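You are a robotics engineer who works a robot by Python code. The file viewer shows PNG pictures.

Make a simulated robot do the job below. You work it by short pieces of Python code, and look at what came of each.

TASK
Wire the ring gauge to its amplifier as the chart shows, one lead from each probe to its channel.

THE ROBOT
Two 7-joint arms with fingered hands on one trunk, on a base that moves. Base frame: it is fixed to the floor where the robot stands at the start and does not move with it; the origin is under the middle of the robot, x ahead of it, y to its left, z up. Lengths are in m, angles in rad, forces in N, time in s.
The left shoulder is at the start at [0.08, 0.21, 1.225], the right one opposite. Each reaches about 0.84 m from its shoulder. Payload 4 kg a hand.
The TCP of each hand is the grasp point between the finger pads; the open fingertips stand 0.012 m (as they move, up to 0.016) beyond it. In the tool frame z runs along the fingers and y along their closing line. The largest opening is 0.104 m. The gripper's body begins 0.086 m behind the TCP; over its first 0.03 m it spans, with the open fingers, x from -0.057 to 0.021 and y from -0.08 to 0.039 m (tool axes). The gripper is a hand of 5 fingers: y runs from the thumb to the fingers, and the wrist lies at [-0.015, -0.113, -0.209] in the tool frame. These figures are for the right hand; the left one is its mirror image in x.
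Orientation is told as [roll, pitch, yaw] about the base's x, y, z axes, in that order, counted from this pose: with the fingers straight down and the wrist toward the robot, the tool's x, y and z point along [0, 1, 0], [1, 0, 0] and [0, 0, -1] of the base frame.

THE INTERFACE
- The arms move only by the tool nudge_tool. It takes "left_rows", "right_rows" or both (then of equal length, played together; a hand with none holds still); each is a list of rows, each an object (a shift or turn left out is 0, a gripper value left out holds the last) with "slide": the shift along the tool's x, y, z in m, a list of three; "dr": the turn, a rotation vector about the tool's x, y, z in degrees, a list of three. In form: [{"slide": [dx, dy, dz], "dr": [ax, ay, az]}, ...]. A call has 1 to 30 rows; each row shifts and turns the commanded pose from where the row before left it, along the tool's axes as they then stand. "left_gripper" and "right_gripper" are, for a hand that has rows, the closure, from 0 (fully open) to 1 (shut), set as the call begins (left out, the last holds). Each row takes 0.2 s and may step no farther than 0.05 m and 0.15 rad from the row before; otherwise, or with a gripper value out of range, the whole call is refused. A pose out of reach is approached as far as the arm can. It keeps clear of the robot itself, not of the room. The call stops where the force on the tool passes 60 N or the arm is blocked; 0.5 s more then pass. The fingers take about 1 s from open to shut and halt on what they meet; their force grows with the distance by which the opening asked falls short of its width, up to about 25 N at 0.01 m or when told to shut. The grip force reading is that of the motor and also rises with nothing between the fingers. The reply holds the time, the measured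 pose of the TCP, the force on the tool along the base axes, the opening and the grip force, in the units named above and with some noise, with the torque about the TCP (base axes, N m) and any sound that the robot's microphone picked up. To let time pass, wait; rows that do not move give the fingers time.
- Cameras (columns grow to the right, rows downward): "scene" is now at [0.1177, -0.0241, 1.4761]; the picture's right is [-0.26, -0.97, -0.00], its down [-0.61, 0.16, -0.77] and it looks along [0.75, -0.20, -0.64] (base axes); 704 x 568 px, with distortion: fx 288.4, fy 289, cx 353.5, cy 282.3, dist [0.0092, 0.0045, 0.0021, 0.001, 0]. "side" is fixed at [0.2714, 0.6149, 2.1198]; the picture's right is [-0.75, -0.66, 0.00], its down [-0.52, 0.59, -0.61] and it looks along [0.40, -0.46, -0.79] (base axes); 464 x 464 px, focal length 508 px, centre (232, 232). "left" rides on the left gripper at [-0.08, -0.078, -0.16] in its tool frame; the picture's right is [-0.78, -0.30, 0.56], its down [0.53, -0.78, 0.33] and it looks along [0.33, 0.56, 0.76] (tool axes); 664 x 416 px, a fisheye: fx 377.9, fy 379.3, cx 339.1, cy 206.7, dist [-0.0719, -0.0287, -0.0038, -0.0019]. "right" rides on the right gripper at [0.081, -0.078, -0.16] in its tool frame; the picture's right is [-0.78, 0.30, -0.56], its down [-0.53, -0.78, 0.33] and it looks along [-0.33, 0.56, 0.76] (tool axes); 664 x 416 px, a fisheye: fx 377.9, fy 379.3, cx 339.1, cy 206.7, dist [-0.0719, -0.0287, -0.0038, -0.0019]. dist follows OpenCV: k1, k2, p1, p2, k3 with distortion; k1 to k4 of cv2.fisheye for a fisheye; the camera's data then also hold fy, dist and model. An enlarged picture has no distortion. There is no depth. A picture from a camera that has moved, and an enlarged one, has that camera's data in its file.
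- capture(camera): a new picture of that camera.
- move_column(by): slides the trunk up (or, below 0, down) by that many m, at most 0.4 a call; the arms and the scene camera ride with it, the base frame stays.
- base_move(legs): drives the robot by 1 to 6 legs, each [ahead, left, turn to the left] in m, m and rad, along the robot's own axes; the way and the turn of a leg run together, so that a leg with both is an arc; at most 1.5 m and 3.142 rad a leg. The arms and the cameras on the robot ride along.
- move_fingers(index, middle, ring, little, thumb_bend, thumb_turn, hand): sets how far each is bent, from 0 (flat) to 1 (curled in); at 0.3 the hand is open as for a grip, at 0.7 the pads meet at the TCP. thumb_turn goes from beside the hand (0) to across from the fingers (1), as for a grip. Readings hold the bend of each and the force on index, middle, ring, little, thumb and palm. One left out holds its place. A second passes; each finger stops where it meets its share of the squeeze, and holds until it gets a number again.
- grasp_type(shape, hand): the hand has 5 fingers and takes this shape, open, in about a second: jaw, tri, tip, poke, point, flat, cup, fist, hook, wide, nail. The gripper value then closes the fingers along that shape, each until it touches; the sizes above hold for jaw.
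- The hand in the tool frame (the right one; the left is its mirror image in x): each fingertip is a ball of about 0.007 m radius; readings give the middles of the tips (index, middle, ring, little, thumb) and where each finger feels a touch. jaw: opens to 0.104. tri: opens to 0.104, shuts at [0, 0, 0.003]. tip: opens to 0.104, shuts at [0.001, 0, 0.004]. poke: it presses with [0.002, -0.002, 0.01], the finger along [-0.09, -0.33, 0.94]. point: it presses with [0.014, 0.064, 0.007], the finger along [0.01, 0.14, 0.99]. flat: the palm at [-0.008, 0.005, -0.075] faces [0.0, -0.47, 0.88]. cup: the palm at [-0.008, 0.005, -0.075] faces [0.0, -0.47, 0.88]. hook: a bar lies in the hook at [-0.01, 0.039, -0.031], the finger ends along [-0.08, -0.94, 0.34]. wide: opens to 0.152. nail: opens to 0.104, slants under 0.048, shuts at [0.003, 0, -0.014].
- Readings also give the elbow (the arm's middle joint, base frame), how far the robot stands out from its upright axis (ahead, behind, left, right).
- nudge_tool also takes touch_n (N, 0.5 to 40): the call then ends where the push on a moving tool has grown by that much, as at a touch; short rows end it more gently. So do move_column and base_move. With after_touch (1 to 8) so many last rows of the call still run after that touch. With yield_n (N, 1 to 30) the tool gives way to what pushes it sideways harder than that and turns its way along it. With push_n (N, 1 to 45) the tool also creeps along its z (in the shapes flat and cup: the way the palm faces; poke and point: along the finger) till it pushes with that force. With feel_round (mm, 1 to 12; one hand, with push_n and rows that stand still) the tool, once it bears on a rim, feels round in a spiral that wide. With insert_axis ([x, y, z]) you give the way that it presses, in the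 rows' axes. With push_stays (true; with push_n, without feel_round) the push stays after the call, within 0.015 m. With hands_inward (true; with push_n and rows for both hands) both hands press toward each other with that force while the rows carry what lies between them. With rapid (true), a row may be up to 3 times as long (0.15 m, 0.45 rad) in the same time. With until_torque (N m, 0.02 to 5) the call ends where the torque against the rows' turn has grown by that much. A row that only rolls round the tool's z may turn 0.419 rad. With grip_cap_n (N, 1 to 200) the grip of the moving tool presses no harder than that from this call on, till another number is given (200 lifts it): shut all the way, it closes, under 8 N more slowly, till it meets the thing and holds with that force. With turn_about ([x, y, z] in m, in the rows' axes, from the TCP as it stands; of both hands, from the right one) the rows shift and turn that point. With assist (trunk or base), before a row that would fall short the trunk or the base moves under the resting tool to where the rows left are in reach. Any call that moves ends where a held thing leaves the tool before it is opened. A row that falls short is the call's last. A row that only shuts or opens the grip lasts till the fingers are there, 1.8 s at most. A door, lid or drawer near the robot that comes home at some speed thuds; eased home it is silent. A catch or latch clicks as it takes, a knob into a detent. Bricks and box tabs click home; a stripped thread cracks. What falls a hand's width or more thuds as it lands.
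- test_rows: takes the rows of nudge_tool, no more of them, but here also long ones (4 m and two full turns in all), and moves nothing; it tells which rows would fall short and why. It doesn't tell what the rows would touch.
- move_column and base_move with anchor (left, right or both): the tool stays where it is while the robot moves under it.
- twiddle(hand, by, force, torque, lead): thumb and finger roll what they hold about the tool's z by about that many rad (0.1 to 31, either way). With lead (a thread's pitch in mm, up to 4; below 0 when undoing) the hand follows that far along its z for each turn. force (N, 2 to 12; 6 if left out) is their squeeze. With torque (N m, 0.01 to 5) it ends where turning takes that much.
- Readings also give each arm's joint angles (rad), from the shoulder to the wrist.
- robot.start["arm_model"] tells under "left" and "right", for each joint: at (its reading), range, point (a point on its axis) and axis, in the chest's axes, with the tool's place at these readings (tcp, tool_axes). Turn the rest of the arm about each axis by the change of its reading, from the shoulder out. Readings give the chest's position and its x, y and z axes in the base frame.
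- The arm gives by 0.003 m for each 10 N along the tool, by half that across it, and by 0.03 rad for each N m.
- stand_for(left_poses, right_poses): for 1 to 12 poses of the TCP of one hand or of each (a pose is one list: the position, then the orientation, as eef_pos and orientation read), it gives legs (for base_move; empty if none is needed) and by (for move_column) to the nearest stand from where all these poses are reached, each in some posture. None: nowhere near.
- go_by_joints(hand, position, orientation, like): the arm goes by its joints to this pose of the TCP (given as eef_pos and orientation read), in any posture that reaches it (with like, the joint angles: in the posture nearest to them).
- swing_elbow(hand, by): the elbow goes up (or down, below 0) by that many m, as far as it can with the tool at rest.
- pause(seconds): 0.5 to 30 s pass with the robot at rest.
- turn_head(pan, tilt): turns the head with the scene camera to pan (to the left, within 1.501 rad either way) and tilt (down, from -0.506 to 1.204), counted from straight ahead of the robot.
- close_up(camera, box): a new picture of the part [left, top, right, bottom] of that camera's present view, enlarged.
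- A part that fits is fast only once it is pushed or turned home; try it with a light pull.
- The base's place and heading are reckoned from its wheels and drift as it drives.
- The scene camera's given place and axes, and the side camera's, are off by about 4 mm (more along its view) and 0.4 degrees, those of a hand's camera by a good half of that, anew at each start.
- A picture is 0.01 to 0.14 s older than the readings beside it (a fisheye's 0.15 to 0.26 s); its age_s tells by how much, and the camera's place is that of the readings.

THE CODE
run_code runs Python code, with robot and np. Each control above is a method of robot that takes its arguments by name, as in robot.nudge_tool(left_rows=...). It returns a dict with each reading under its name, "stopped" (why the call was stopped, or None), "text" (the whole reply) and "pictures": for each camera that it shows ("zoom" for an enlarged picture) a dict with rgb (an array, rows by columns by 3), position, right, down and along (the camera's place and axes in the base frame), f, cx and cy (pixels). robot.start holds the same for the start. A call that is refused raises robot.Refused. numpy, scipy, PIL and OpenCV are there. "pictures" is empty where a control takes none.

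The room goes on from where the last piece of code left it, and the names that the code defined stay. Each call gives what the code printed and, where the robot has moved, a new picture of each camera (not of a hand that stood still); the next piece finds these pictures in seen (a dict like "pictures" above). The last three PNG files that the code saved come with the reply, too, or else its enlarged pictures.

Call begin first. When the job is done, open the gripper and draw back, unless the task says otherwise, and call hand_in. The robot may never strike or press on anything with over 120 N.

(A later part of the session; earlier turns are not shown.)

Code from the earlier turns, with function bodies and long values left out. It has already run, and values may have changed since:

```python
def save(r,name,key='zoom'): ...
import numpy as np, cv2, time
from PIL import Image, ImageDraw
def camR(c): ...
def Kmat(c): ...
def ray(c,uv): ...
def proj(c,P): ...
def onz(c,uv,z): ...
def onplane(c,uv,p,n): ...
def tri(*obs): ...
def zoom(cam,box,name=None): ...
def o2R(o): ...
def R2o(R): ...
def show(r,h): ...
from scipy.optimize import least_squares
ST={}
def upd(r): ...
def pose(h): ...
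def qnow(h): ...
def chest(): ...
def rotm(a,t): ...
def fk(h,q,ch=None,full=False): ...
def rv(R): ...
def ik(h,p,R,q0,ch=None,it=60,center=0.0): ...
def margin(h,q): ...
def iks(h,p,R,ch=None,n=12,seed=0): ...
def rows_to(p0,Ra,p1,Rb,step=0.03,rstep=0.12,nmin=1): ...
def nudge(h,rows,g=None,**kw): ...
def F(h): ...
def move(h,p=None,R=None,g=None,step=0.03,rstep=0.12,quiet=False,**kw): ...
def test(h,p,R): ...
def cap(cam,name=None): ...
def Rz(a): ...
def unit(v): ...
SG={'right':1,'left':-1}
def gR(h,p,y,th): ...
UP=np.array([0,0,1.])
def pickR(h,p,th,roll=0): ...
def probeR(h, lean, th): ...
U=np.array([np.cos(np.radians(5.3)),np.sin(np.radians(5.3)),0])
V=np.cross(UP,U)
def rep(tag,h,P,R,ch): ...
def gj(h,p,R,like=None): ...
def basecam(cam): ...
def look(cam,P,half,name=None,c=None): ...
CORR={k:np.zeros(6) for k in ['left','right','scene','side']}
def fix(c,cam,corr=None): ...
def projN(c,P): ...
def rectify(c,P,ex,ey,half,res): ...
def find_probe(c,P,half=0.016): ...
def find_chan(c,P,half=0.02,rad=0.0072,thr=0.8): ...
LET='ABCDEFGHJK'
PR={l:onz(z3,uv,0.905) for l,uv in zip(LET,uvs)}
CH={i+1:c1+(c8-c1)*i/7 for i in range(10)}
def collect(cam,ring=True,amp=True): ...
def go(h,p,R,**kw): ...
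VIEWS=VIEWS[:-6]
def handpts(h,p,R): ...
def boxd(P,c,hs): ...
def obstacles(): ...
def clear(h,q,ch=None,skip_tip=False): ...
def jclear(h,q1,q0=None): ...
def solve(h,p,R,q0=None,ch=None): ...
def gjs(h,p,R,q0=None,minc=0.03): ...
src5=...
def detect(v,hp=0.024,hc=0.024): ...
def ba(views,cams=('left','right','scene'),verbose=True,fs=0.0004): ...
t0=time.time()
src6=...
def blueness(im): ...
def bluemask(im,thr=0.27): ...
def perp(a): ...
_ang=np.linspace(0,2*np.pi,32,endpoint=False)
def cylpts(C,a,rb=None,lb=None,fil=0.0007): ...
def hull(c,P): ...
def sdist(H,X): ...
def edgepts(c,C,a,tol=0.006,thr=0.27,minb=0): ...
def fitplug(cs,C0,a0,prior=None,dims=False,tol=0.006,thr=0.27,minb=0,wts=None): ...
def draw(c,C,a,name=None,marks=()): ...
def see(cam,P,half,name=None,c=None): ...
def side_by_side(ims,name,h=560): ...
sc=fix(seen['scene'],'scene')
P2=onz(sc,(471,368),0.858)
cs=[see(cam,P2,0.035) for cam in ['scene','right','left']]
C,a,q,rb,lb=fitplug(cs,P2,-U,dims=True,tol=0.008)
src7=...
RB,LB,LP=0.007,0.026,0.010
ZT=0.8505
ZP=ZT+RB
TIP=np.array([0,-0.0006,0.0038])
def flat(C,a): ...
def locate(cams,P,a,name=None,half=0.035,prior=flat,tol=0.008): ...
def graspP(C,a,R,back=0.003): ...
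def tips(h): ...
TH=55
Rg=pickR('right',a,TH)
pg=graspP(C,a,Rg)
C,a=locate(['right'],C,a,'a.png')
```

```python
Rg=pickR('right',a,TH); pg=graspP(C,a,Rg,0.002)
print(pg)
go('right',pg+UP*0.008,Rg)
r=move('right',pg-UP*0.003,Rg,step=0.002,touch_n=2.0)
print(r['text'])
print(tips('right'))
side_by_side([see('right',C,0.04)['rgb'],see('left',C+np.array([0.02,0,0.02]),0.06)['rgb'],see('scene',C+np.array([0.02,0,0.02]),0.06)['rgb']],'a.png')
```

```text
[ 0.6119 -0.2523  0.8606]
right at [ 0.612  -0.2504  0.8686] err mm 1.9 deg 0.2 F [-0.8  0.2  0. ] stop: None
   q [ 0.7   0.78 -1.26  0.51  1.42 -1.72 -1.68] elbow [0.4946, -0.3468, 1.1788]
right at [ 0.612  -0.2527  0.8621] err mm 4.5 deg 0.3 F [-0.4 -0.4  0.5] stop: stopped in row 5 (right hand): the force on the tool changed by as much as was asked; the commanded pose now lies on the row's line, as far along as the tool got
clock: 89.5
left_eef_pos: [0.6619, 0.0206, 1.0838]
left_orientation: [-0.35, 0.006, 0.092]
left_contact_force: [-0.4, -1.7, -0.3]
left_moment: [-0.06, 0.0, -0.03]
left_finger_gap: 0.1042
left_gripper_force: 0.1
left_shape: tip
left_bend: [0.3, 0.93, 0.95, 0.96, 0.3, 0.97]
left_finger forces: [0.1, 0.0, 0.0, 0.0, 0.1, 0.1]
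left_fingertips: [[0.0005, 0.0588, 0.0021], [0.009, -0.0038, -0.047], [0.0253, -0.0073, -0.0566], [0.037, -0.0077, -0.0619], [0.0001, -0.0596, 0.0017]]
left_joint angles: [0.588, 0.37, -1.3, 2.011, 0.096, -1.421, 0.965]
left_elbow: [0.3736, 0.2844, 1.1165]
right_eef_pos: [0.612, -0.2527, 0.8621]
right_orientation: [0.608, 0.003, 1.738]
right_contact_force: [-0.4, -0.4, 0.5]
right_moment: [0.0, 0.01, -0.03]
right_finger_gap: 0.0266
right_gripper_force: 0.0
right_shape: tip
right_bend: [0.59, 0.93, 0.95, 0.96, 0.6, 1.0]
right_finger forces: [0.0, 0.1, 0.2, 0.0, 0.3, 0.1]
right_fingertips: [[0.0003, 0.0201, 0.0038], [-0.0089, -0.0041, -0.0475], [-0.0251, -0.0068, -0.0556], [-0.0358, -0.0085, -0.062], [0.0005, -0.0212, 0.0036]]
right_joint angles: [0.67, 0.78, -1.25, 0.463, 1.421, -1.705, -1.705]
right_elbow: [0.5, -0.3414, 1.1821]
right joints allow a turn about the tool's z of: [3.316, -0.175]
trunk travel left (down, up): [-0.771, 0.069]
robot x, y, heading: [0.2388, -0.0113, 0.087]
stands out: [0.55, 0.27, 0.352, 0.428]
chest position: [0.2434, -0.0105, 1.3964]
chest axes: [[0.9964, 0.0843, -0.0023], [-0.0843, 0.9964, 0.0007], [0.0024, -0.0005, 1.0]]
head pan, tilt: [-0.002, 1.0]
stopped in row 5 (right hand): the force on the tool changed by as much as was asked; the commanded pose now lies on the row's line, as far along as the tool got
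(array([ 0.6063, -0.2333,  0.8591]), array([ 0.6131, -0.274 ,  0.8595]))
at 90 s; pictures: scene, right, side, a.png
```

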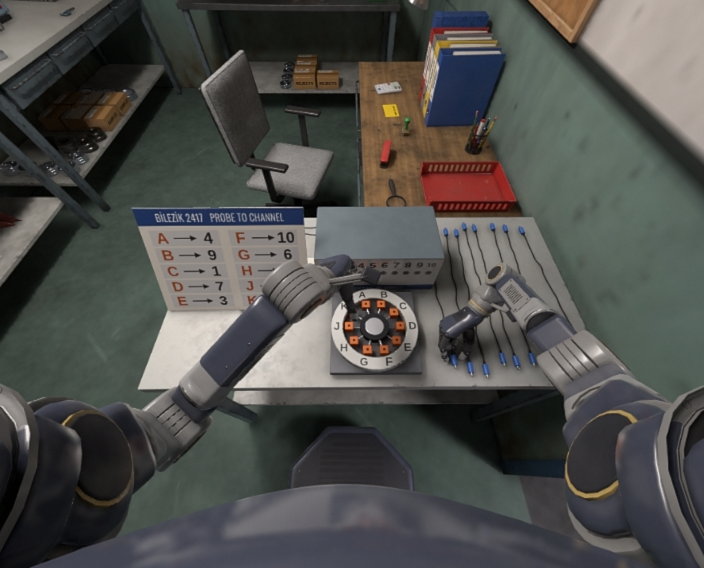

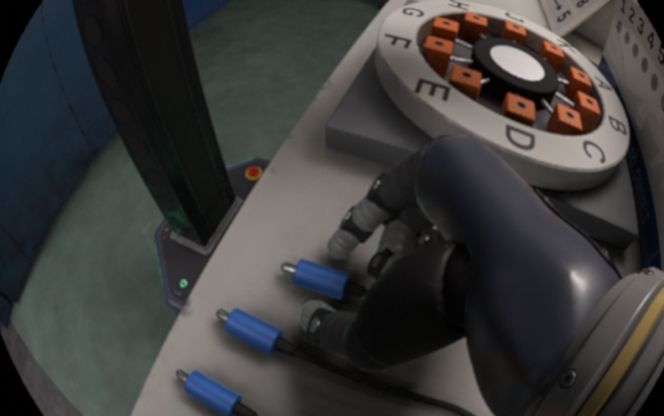

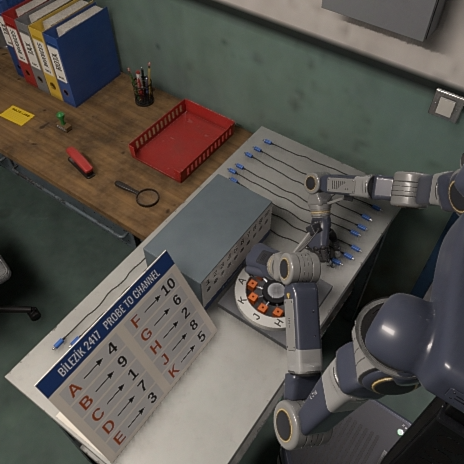

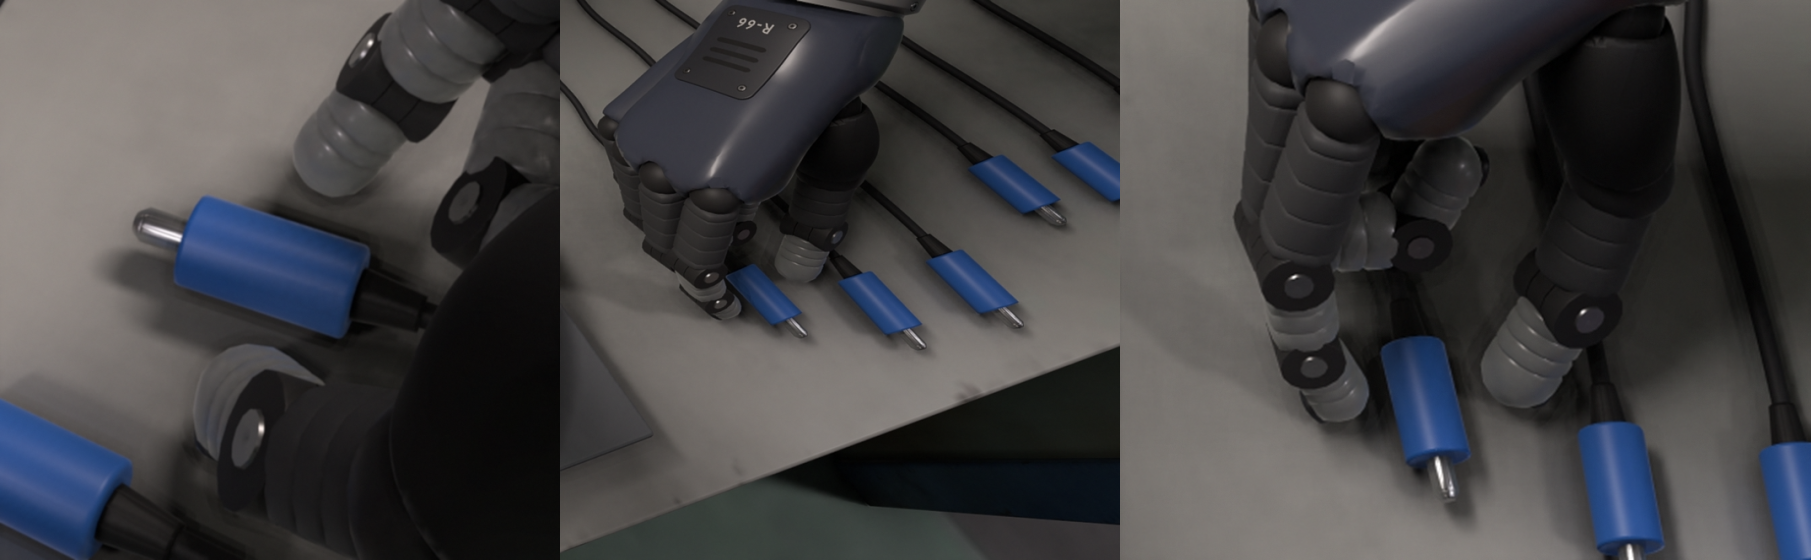

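```python
r=nudge('right',[{}]*3,g=1.0,grip_cap_n=15); show(r,'right'); print(ST['right_finger forces'],ST['right_gripper_force'],F('right'))
p,R=pose('right')
move('right',p+UP*0.03,step=0.008); show(ST,'right'); print(ST['right_finger forces'])
def inhand(h,cams,name=None,guess=None,half=0.035):
    p,R=pose(h); Ct,at=guess if guess is not None else HELD[h]
    cs=[see(cam,p+R@Ct,half) for cam in cams]
    t=np.array(ST[h+'_fingertips']); ym=(t[0,1]+t[4,1])/2
    def prior(C,a):
        c=R.T@(C-p); at=R.T@a; mid=(t[0]+t[4])/2; cp=c+at*((mid-c)@at)
        return [(cp[1]-ym-0.0005)*1e3*0.7]
    C,a,q=fitplug(cs,p+R@Ct,R@at,prior,tol=0.008,wts=[0.4 if c=='scene' else 1 for c in cams])
    Ct,at=R.T@(C-p),R.T@a; HELD[h]=(Ct,at)
    print('in hand',Ct,at,'theta %.1f'%np.degrees(np.arctan2(at[0]*SG[h],at[2])),q)
    if name: side_by_side([draw(c,C,a) for c in cs],name)
    return C,a
HELD={}
HELD['right']=(Rg.T@(C-pg),Rg.T@a)
inhand('right',['right','left','scene'],'a.png')
inhand('right',['right'])
```

```text
None gap 0.0079 bend [0.68, 0.98, 1.0, 1.0, 0.66, 1.0] pos [0.6119, -0.2526, 0.8624] 
 tips [[0.0017, 0.0092, 0.0032], [-0.0088, -0.0025, -0.055], [-0.0255, -0.0074, -0.0633], [-0.0358, -0.0067, -0.0674], [0.0004, -0.0121, 0.0029]]
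[12.9, 0.1, 0.0, 0.1, 13.0, 0.0] 14.9 [-0.6  0.   1.8]
right at [ 0.6136 -0.253   0.8929] err mm 1.8 deg 0.1 F [ 0.1  0.2 -0.8] stop: None
None gap 0.0079 bend [0.68, 1.0, 1.0, 1.0, 0.66, 1.0] pos [0.6136, -0.253, 0.8929] 
 tips [[0.0017, 0.0092, 0.0032], [-0.009, -0.002, -0.0594], [-0.025, -0.0052, -0.065], [-0.037, -0.005, -0.0709], [0.0004, -0.0121, 0.0029]]
[12.2, 0.0, 0.0, 0.1, 12.4, 0.1]
in hand [0.0046 0.0002 0.0056] [ 0.7432 -0.174   0.6461] theta 49.0 [(191, 0.14), (210, 0.27), (232, 0.01)]
in hand [ 0.0048 -0.0002  0.0028] [ 0.7857 -0.2579  0.5623] theta 54.4 [(191, 0.19)]
at 93 s; pictures: scene, right, side, a.png
```

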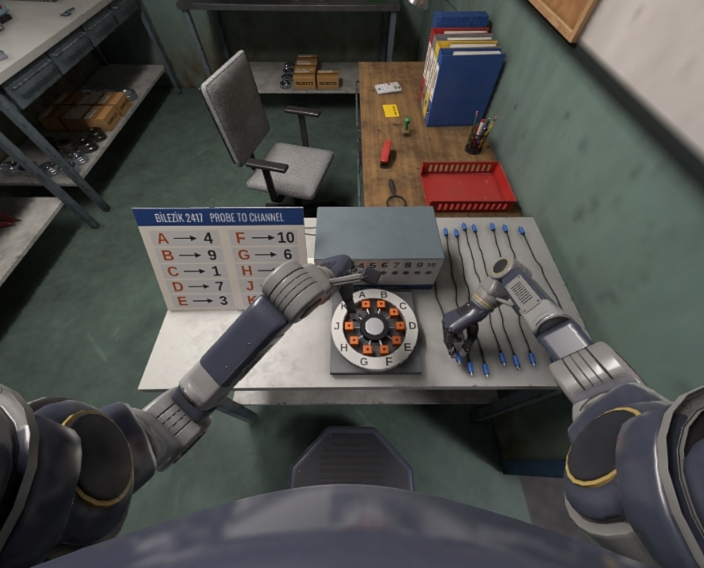

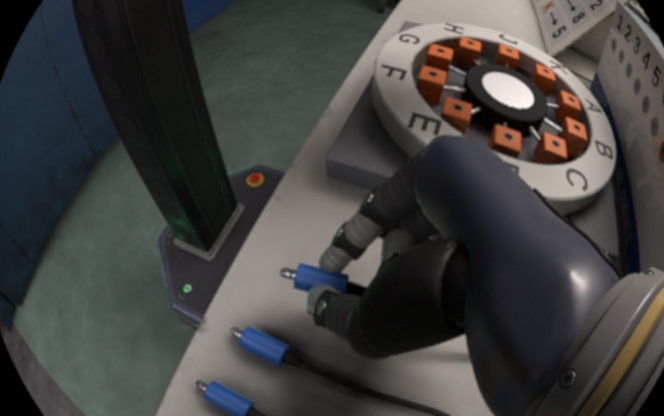

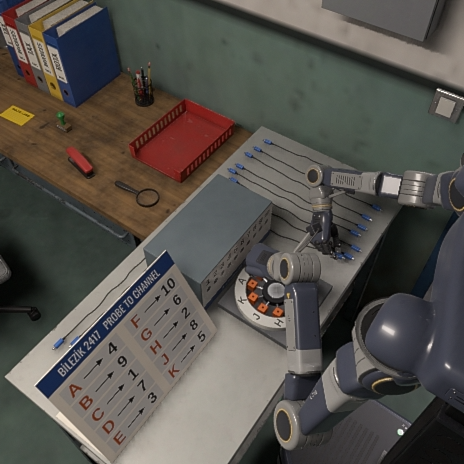

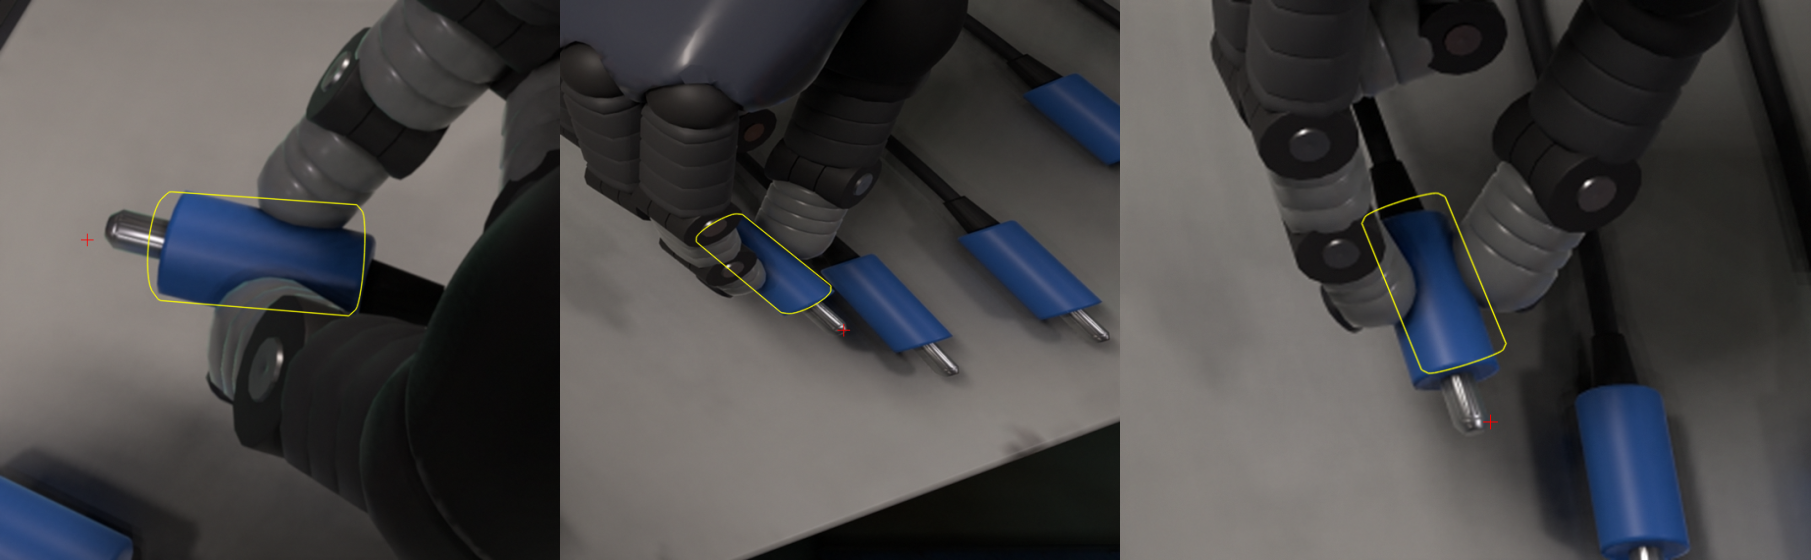

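```python
src8=r'''
def fingerballs(h,st=None):
    st=st or ST; p=np.array(st[h+'_eef_pos']); R=o2R(st[h+'_orientation']); t=np.array(st[h+'_fingertips']); B=[]
    for k in np.linspace(0,1,5):
        B.append((p+R@(t[0]+k*np.array([0.001*SG[h],0.014,-0.026])),0.0088+0.001*k))
        B.append((p+R@(t[4]+k*np.array([0,-0.017,-0.02])),0.0098+0.002*k))
    return B
def fitheld(h,cs,cams,guess,st=None,tol=0.007,soff=2.0,ypri=1.0):
    st=st or ST; p=np.array(st[h+'_eef_pos']); R=o2R(st[h+'_orientation']); t=np.array(st[h+'_fingertips'])
    C0=p+R@guess[0]; a0=R@guess[1]; e1,e2=perp(a0); B=fingerballs(h,st); Xs=[]
    for c,cam in zip(cs,cams):
        X=edgepts(c,C0,a0,tol)
        for P,r in B:
            if len(X)==0: break
            d=np.c_[(X[:,0]-c['cx'])/c['f'],(X[:,1]-c['cy'])/c['f'],np.ones(len(X))]@camR(c).T; d/=np.linalg.norm(d,axis=1)[:,None]
            e=P-c['position']; X=X[np.linalg.norm(e-d*(d@e)[:,None],axis=1)>r+(0 if cam==h else 0.001)]
        Xs.append(X)
    oth=[i for i,cam in enumerate(cams) if cam!=h]; n=5+2*len(oth)
    def un(x): return C0+x[:3]*1e-3,unit(a0+(x[3]*e1+x[4]*e2)*0.05)
    def off(x,i):
        if i not in oth: return np.zeros(3)
        j=5+2*oth.index(i); f1,f2=perp(unit(C0-cs[i]['position'])); return (x[j]*f1+x[j+1]*f2)*1e-3
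    def ds(x):
        C,a=un(x); P=cylpts(C,a); o=[]
        for i,(c,X) in enumerate(zip(cs,Xs)):
            if len(X)<5: o.append(np.zeros(0)); continue
            mm=c['f']/((C-c['position'])@c['along'])*1e-3; o.append((sdist(hull(c,P+off(x,i)),X)+0.5)/mm)
        return o
    mid=(t[0]+t[4])/2; cl=unit(t[0]-t[4]); x=np.zeros(n)
    for si,so in [(3,6),(1,2),(0.4,0.8),(0.2,0.4)]:
        def res(x):
            r=[]
            for d in ds(x):
                s=np.where(d<0,si,so); r.append(np.sign(d)*s*np.sqrt(np.log1p((d/s)**2)))
            C,a=un(x); c=R.T@(C-p); at=R.T@a; cp=c+at*((mid-c)@at)
            return np.r_[np.concatenate(r),x[:5]*0.01,x[5:]/soff,(cp[1]-mid[1]-YOFF)*1e3*ypri*(1+si*2),np.degrees(at@cl)*0.12*(1+si*4)]
        x=least_squares(res,x,max_nfev=25,jac=lambda x:np.array([(res(x+e*0.02)-res(x-e*0.02))/0.04 for e in np.eye(len(x))]).T).x
    C,a=un(x); q=[(len(d),round(float((np.abs(d)<0.3).mean()),2) if len(d) else 0) for d in ds(x)]
    return C,a,q,[off(x,i) for i in range(len(cs))],Xs
YOFF=0.0005
def inhand(h,cams,name=None,guess=None,half=0.03,cs=None,marks=(),**kw):
    p,R=pose(h); g=guess if guess is not None else HELD[h]
    cs=cs or [see(cam,p+R@(g[0]+g[1]*0.005),half) for cam in cams]; LAST['cs']=cs
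    C,a,q,offs,Xs=fitheld(h,cs,cams,g,**kw)
    Ct,at=R.T@(C-p),R.T@a; HELD[h]=(Ct,at); LAST['offs']=offs
    print('in hand',Ct,at,'theta %.1f'%np.degrees(np.arctan2(at[0]*SG[h],at[2])),q,'offs mm',[np.round(o*1e3,1) for o in offs])
    if name:
        ims=[]
        for c,o,X in zip(cs,offs,Xs):
            im=draw(c,C+o,a,marks=marks)
            for u in X: cv2.circle(im,(int(u[0]),int(u[1])),1,(255,0,255),-1)
            ims.append(im)
        side_by_side(ims,name)
    return C,a
LAST={}
'''
open('lib8.py','w').write(src8); exec(src8)
g0=(Rg.T@(C-pg),Rg.T@a)
inhand('right',['right','left','scene'],'a.png',guess=g0)
inhand('right',['right'],'b.png',guess=g0,cs=LAST['cs'][:1])
```

```text
in hand [ 0.003  -0.0007  0.0071] [ 0.8082 -0.0193  0.5886] theta 53.9 [(106, 0.36), (71, 0.76), (114, 0.38)] offs mm [array([0., 0., 0.]), array([-0.8, -1. ,  0.6]), array([-1.8,  0. , -0.7])]
in hand [ 0.0023 -0.0007  0.007 ] [ 0.8645 -0.0444  0.5007] theta 59.9 [(106, 0.48)] offs mm [array([0., 0., 0.])]
at 93 s; pictures: a.png, b.png
```

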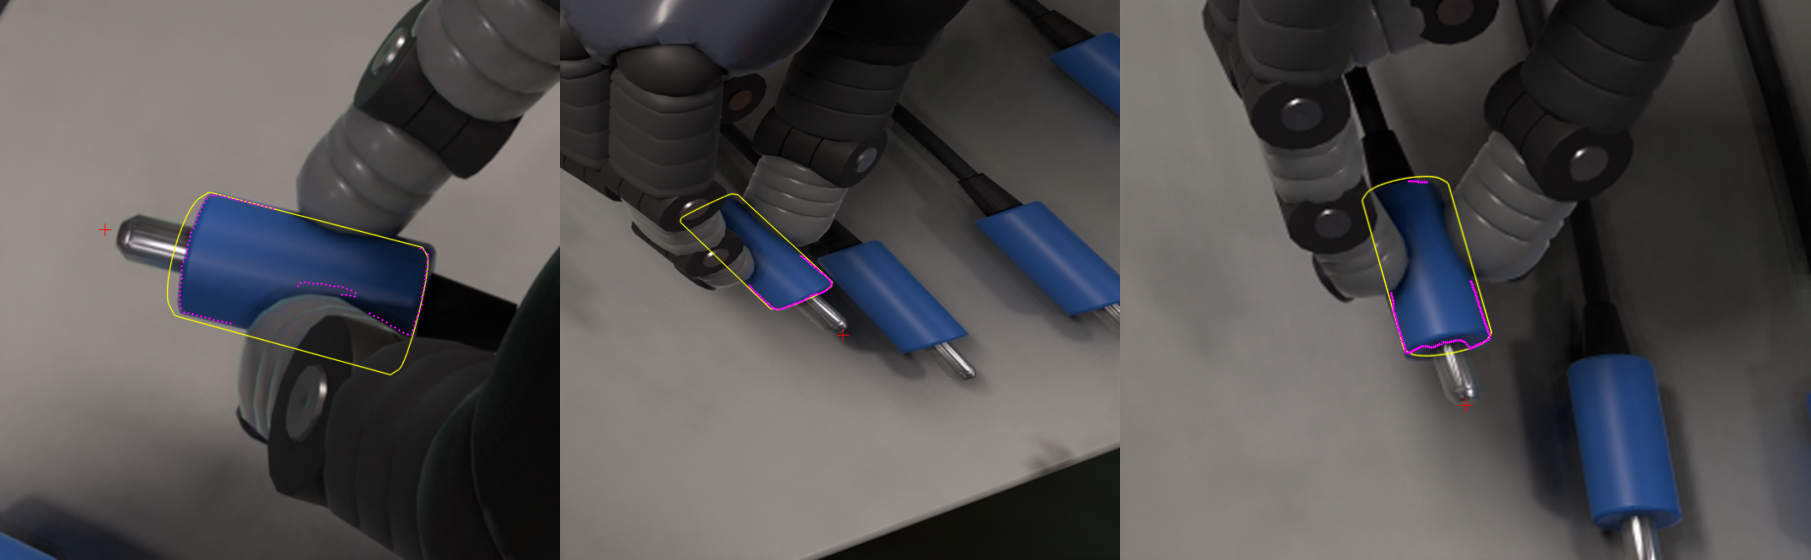

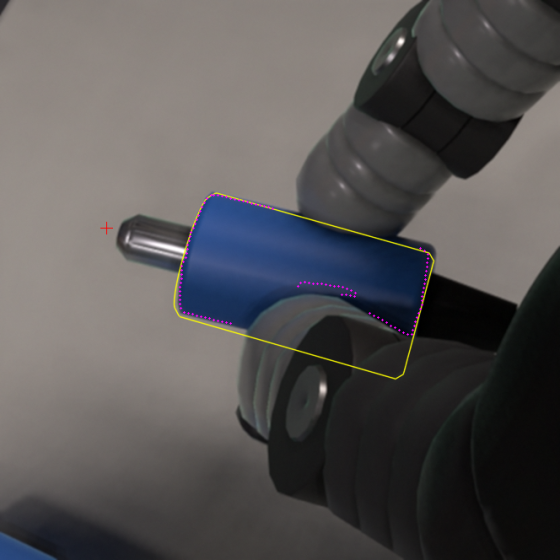

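```python
P3=onz(sc,(487,370),ZP); ims=[]
for cam in ['right','left','scene']:
    c=see(cam,P3,0.03)
    C3,a3,q,rb,lb=fitplug([c],P3,-U,flat,dims=True,tol=0.008); print(cam,C3,a3,q,round(rb,5),round(lb,5))
    d=unit(c['position']-C3); e=unit(np.cross(d,a3))
    im=rectify(c,C3,a3,e,(0.03,0.012),0.00005)
    for x in np.arange(-25,26,1): cv2.line(im,(600+x*20,0),(600+x*20,25 if x%5==0 else 10),(255,255,0),1)
    for x in [-13,13,22,23]: cv2.line(im,(600+x*20,0),(600+x*20,480),(255,0,0),1)
    for y in [-7,-2.5,2.5,7]: cv2.line(im,(0,int(240+y*20)),(1200,int(240+y*20)),(0,255,0),1)
    ims.append(im)
Image.fromarray(np.vstack(ims)).save('a.png')
```

```text
right [ 0.5899 -0.3341  0.8575] [-0.9981 -0.0624  0.0005] [(164, 0.87)] 0.0068 0.02608
left [ 0.589  -0.3384  0.8575] [-0.9983 -0.0583 -0.0003] [(196, 0.96)] 0.00682 0.02641
scene [ 0.588  -0.3351  0.8575] [-0.9982 -0.0593 -0.0001] [(164, 0.86)] 0.00678 0.02611
at 93 s; pictures: a.png
```

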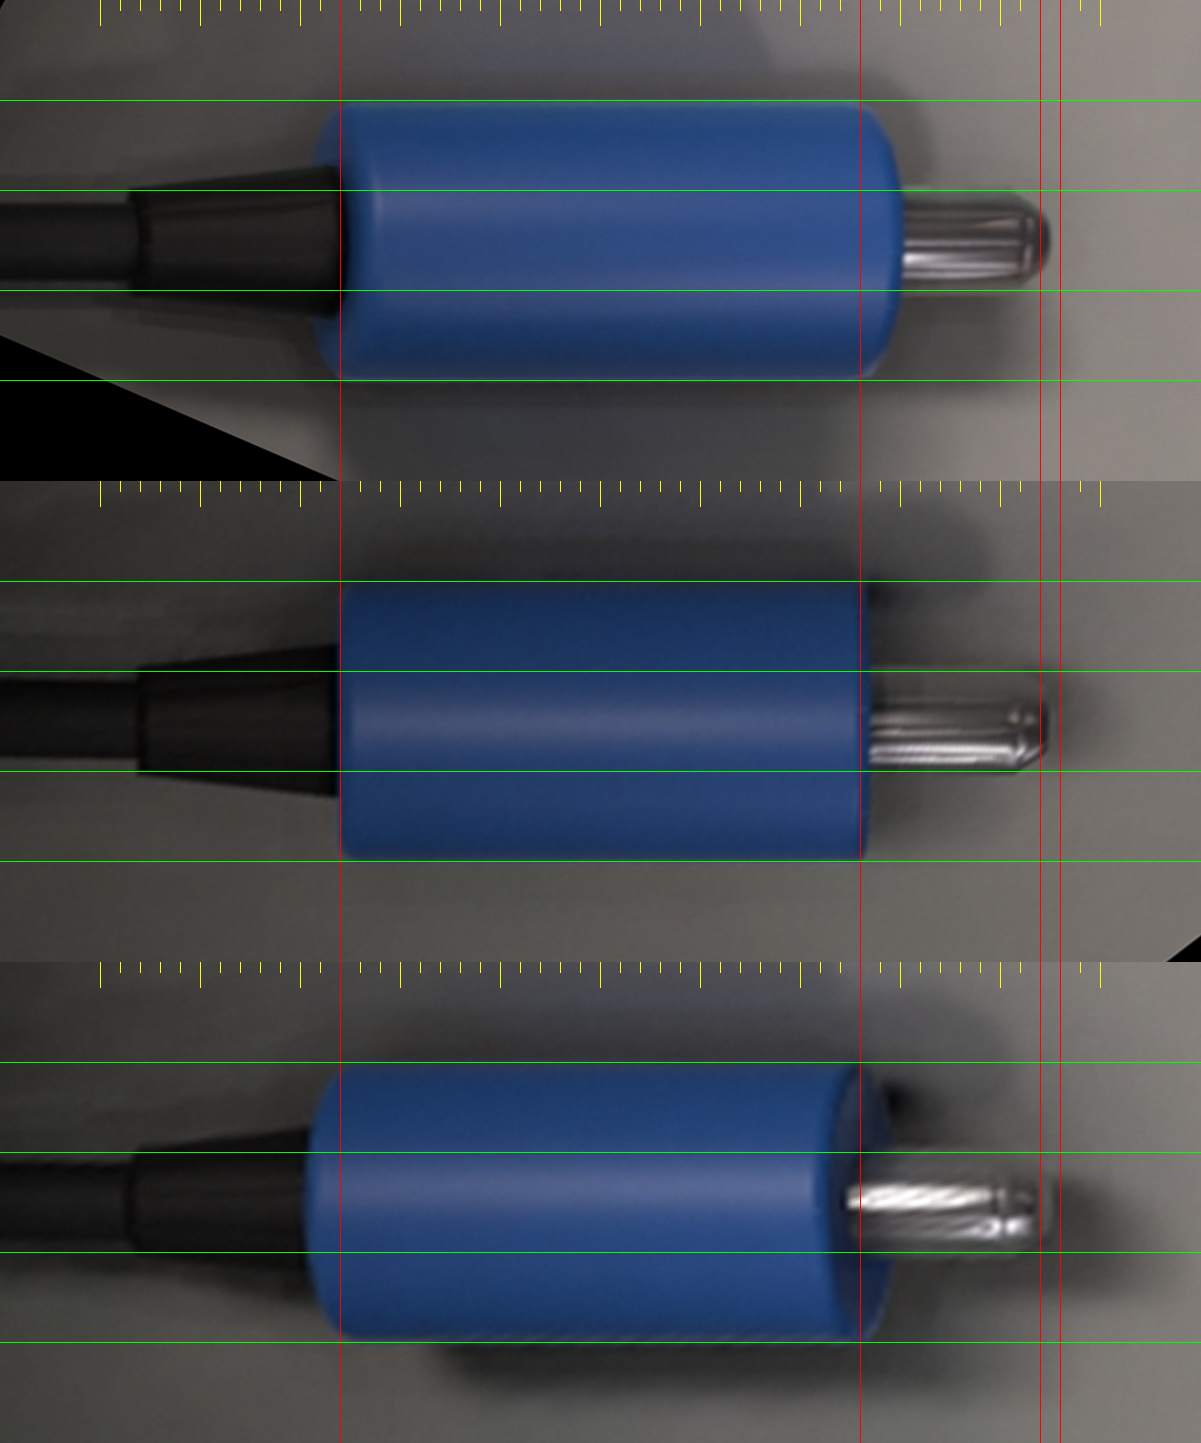

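```python
src9=r'''
RB=0.00685; LP=0.0093
def pathrows(h,wps,step=0.03,rstep=0.12):
    p0,Ra=pose(h); rows=[]
    for p,R in wps:
        p=np.array(p,float); R=Ra if R is None else R; rows+=rows_to(p0,Ra,p,R,step,rstep); p0,Ra=p,R
    return rows
def tpath(h,wps):
    rows=pathrows(h,wps,5,3.2); t=robot.test_rows(**{h+'_rows':rows})['text'].split('\n')[0]; return t
def path(h,wps,step=0.03,rstep=0.12,g=None,**kw):
    t=tpath(h,wps)
    if 'fall short' in t: print('NOT MOVED:',t); return None
    rows=pathrows(h,wps,step,rstep)
    for i in range(0,len(rows),30):
        r=nudge(h,rows[i:i+30],g,**kw)
        if r['stopped']: break
    p1,R1=pose(h); print(h,'at',p1,'err mm %.1f'%(np.linalg.norm(p1-np.array(wps[-1][0]))*1e3),'F',F(h),'gap',ST[h+'_finger_gap'],'q',np.round(qnow(h),2),'stop:',r['stopped']); return r
'''
open('lib9.py','w').write(src9); exec(src9)
inhand('right',['right','left','scene'],None,guess=g0,cs=[see(c,C+UP*0.03,0.03) for c in ['right','left','scene']])
LPARK=(np.array([0.42,0.55,1.05]),pickR('left',Rz(10)@(-V),90))
path('left',[([0.55,0.25,1.12],None),LPARK])
print(ST['left_elbow'])
Rp=probeR('right',200,55)
wps=[([0.63,-0.27,1.0],pickR('right',-U,70)),([0.72,-0.29,1.2],Rp),([0.74,-0.29,1.45],Rp),([0.62,-0.1,1.47],Rp),([0.64,0.38,1.42],Rp),([0.66,0.30,1.25],Rp),([0.70,0.12,1.05],Rp),([0.73,0.0,0.96],Rp)]
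print(tpath('right',wps))
```

```text
in hand [ 0.0022 -0.0006  0.0075] [ 0.8716 -0.0132  0.4901] theta 60.6 [(110, 0.5), (132, 0.42), (113, 0.51)] offs mm [array([0., 0., 0.]), array([-1.8, -1.4,  0.8]), array([-2.3, -0.1, -0.8])]
left at [0.4222 0.5505 1.0483] err mm 2.8 F [ 0.7  0.4 -0.6] gap 0.1042 q [ 1.61  0.31 -0.17  1.74  0.68 -1.76 -1.03] stop: None
[0.2899, 0.2762, 1.1035]
every row is in reach
at 98 s; pictures: scene, left, side, 188_zoom.png, 190_zoom.png, 192_zoom.png
```

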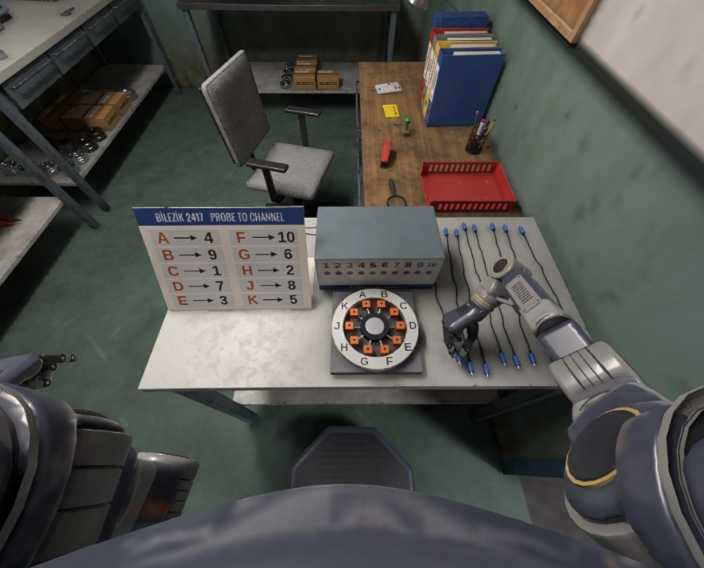

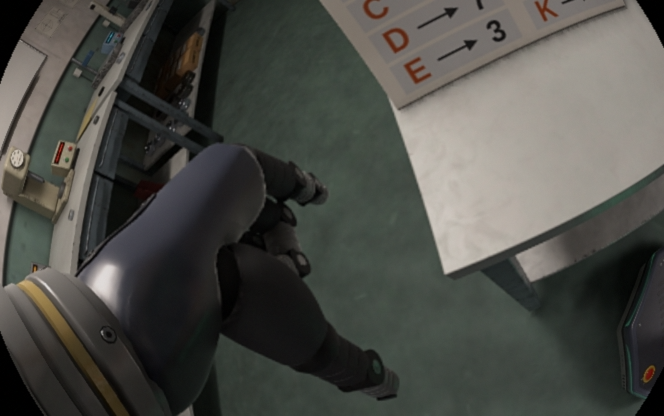

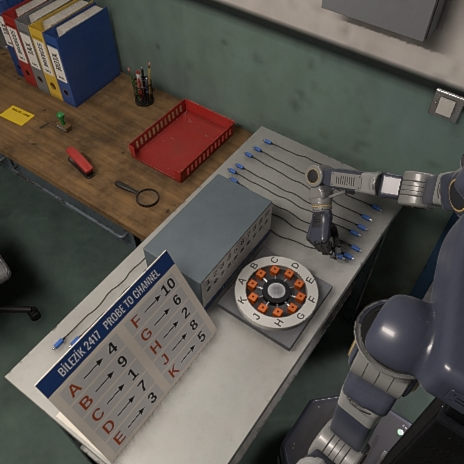

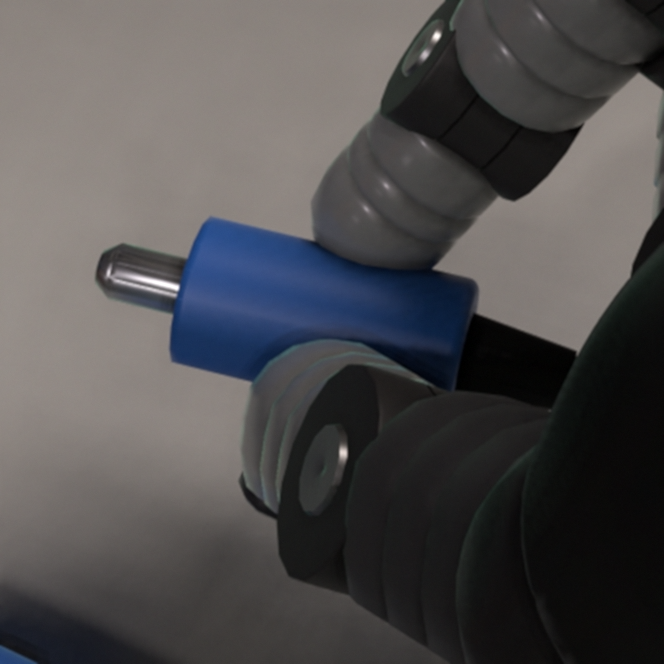

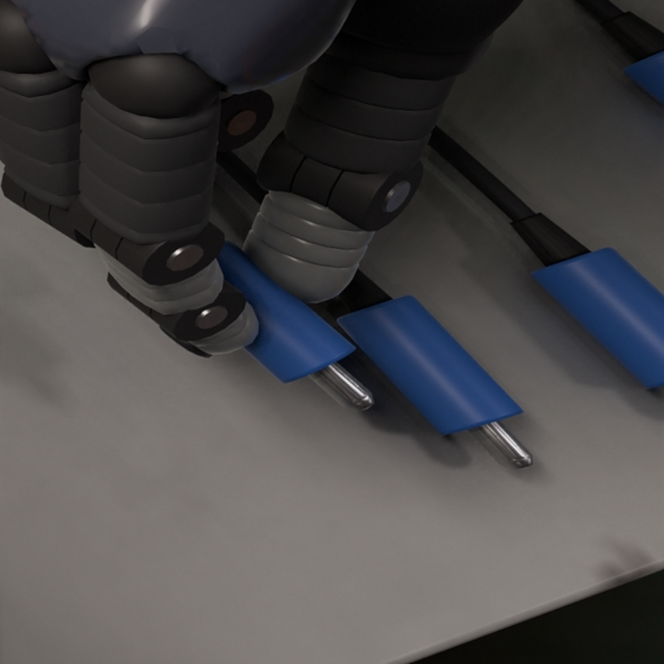

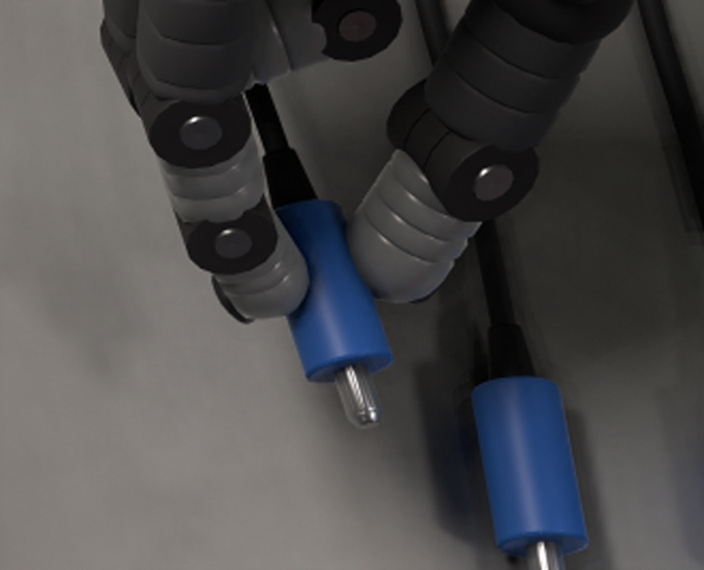

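```python
path('right',wps[:2],step=0.025,rstep=0.1)
cap('scene','a.png')
path('right',wps[2:3],step=0.025)
inhand('right',['right'],'b.png')
```

```text
right at [ 0.7206 -0.2916  1.1999] err mm 1.7 F [-0.8  0.5 -0.5] gap 0.0083 q [ 1.49  0.77 -0.95  1.7   1.74 -1.6  -2.18] stop: None
right at [ 0.7393 -0.2917  1.4489] err mm 2.1 F [ 0.1 -0.3 -1.5] gap 0.0084 q [ 1.23  1.44 -0.61  1.47  2.08 -1.65 -1.72] stop: None
in hand [-0.0001 -0.0011  0.0125] [ 0.9069 -0.0467  0.4188] theta 65.2 [(95, 0.8)] offs mm [array([0., 0., 0.])]
at 108 s; pictures: scene, right, side, a.png, b.png
```

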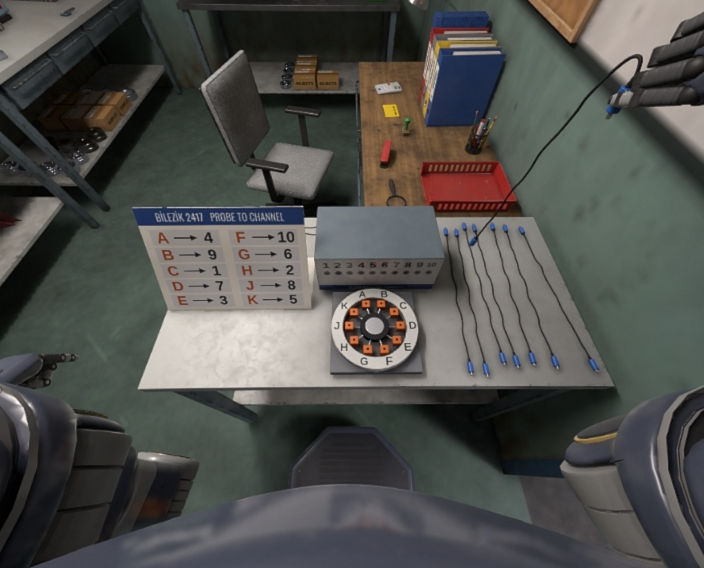

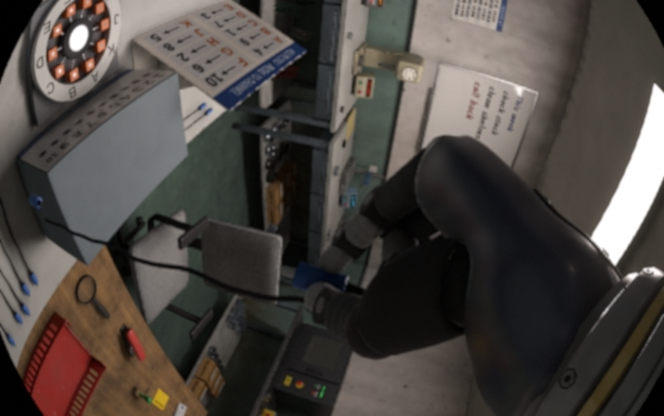

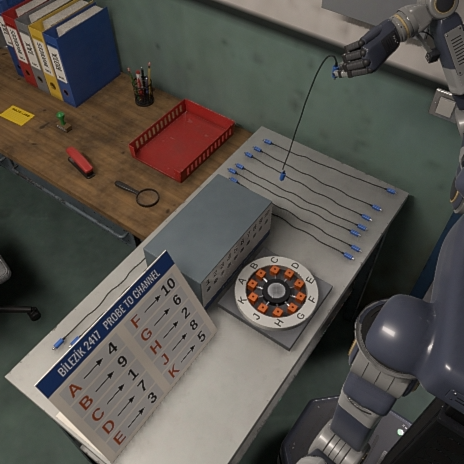

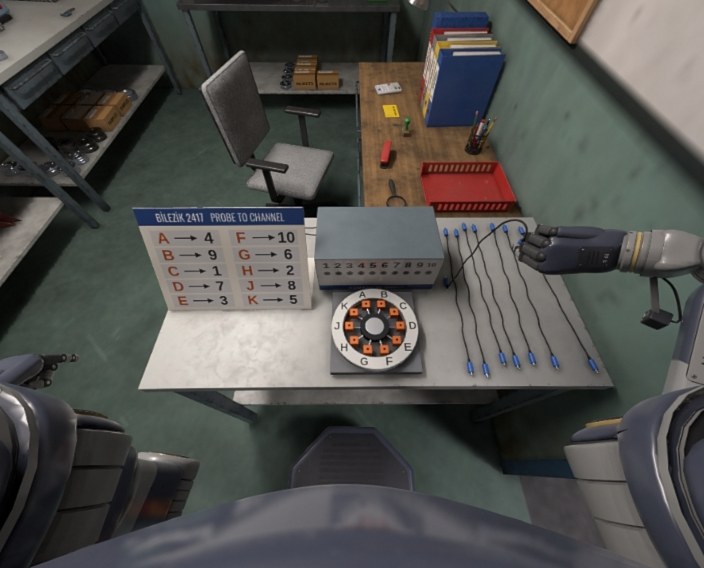

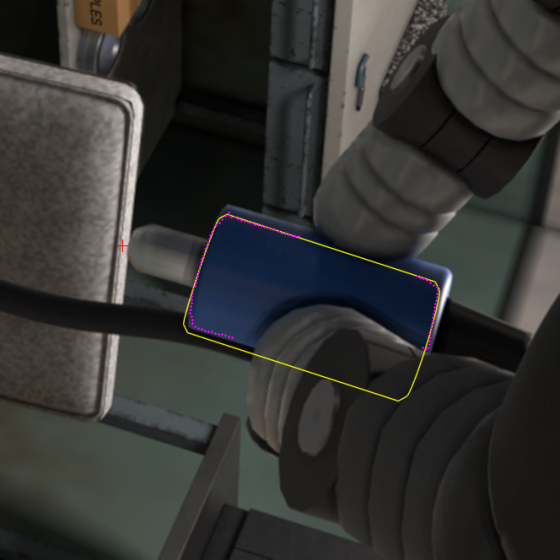

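```python
sc=fix(seen['scene'],'scene'); sd=seen['side']
print('hanging plug',tri((sc,(474,242)),(sd,(283,176))), pose('right')[0])
path('right',[([0.63,-0.1,1.45],Rp),([0.61,0.40,1.42],Rp)],step=0.03)
upd(robot.pause(seconds=1.0))
cap('side','a.png')
```

```text
hanging plug (array([ 0.8419, -0.2651,  1.0586]), [0.0046, 0.0046]) [ 0.7393 -0.2917  1.4489]
right at [ 0.7391 -0.2916  1.449 ] err mm 704.1 F [-0.7  0.1  0.1] gap 0.0 q [ 1.24  1.44 -0.62  1.47  2.08 -1.65 -1.72] stop: stopped in row 1 (right hand): the held thing left the tool; the commanded pose is now the measured one
at 111 s; pictures: scene, right, side, a.png
```

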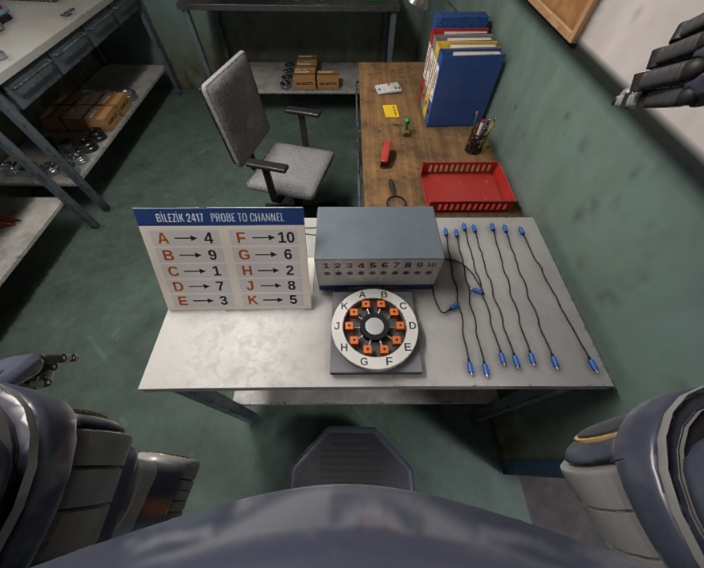

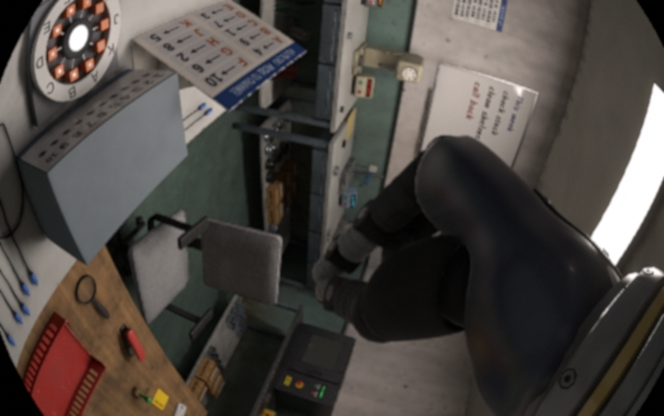

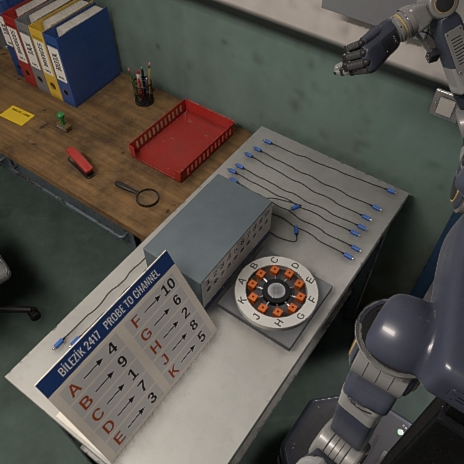

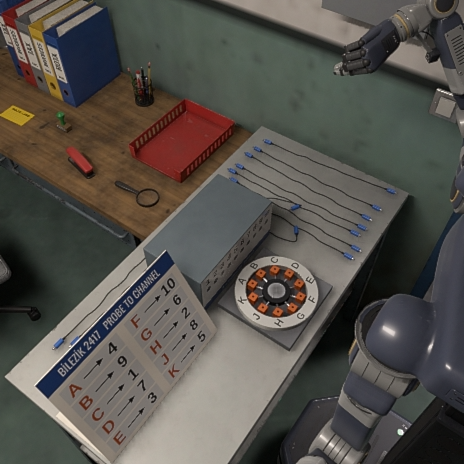

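```python
sc=fix(seen['scene'],'scene')
path('right',[([0.62,-0.36,1.2],pickR('right',V,80))],g=0.74,step=0.04)
c=see('scene',[0.8,-0.3,ZP],0.17,'a.png')
c=see('right',[0.8,-0.28,ZP],0.14,'b.png')
print(onz(sc,(454,307),ZP),onz(sc,(477,291),ZP))
```

```text
right at [ 0.6208 -0.3607  1.1986] err mm 1.8 F [-1.4  0.1  0.1] gap 0.0267 q [ 1.75  0.84 -0.96  2.07  1.24 -1.7   0.01] stop: None
[ 0.7666 -0.2703  0.8575] [ 0.8295 -0.3465  0.8575]
at 115 s; pictures: scene, right, side, a.png, b.png
```

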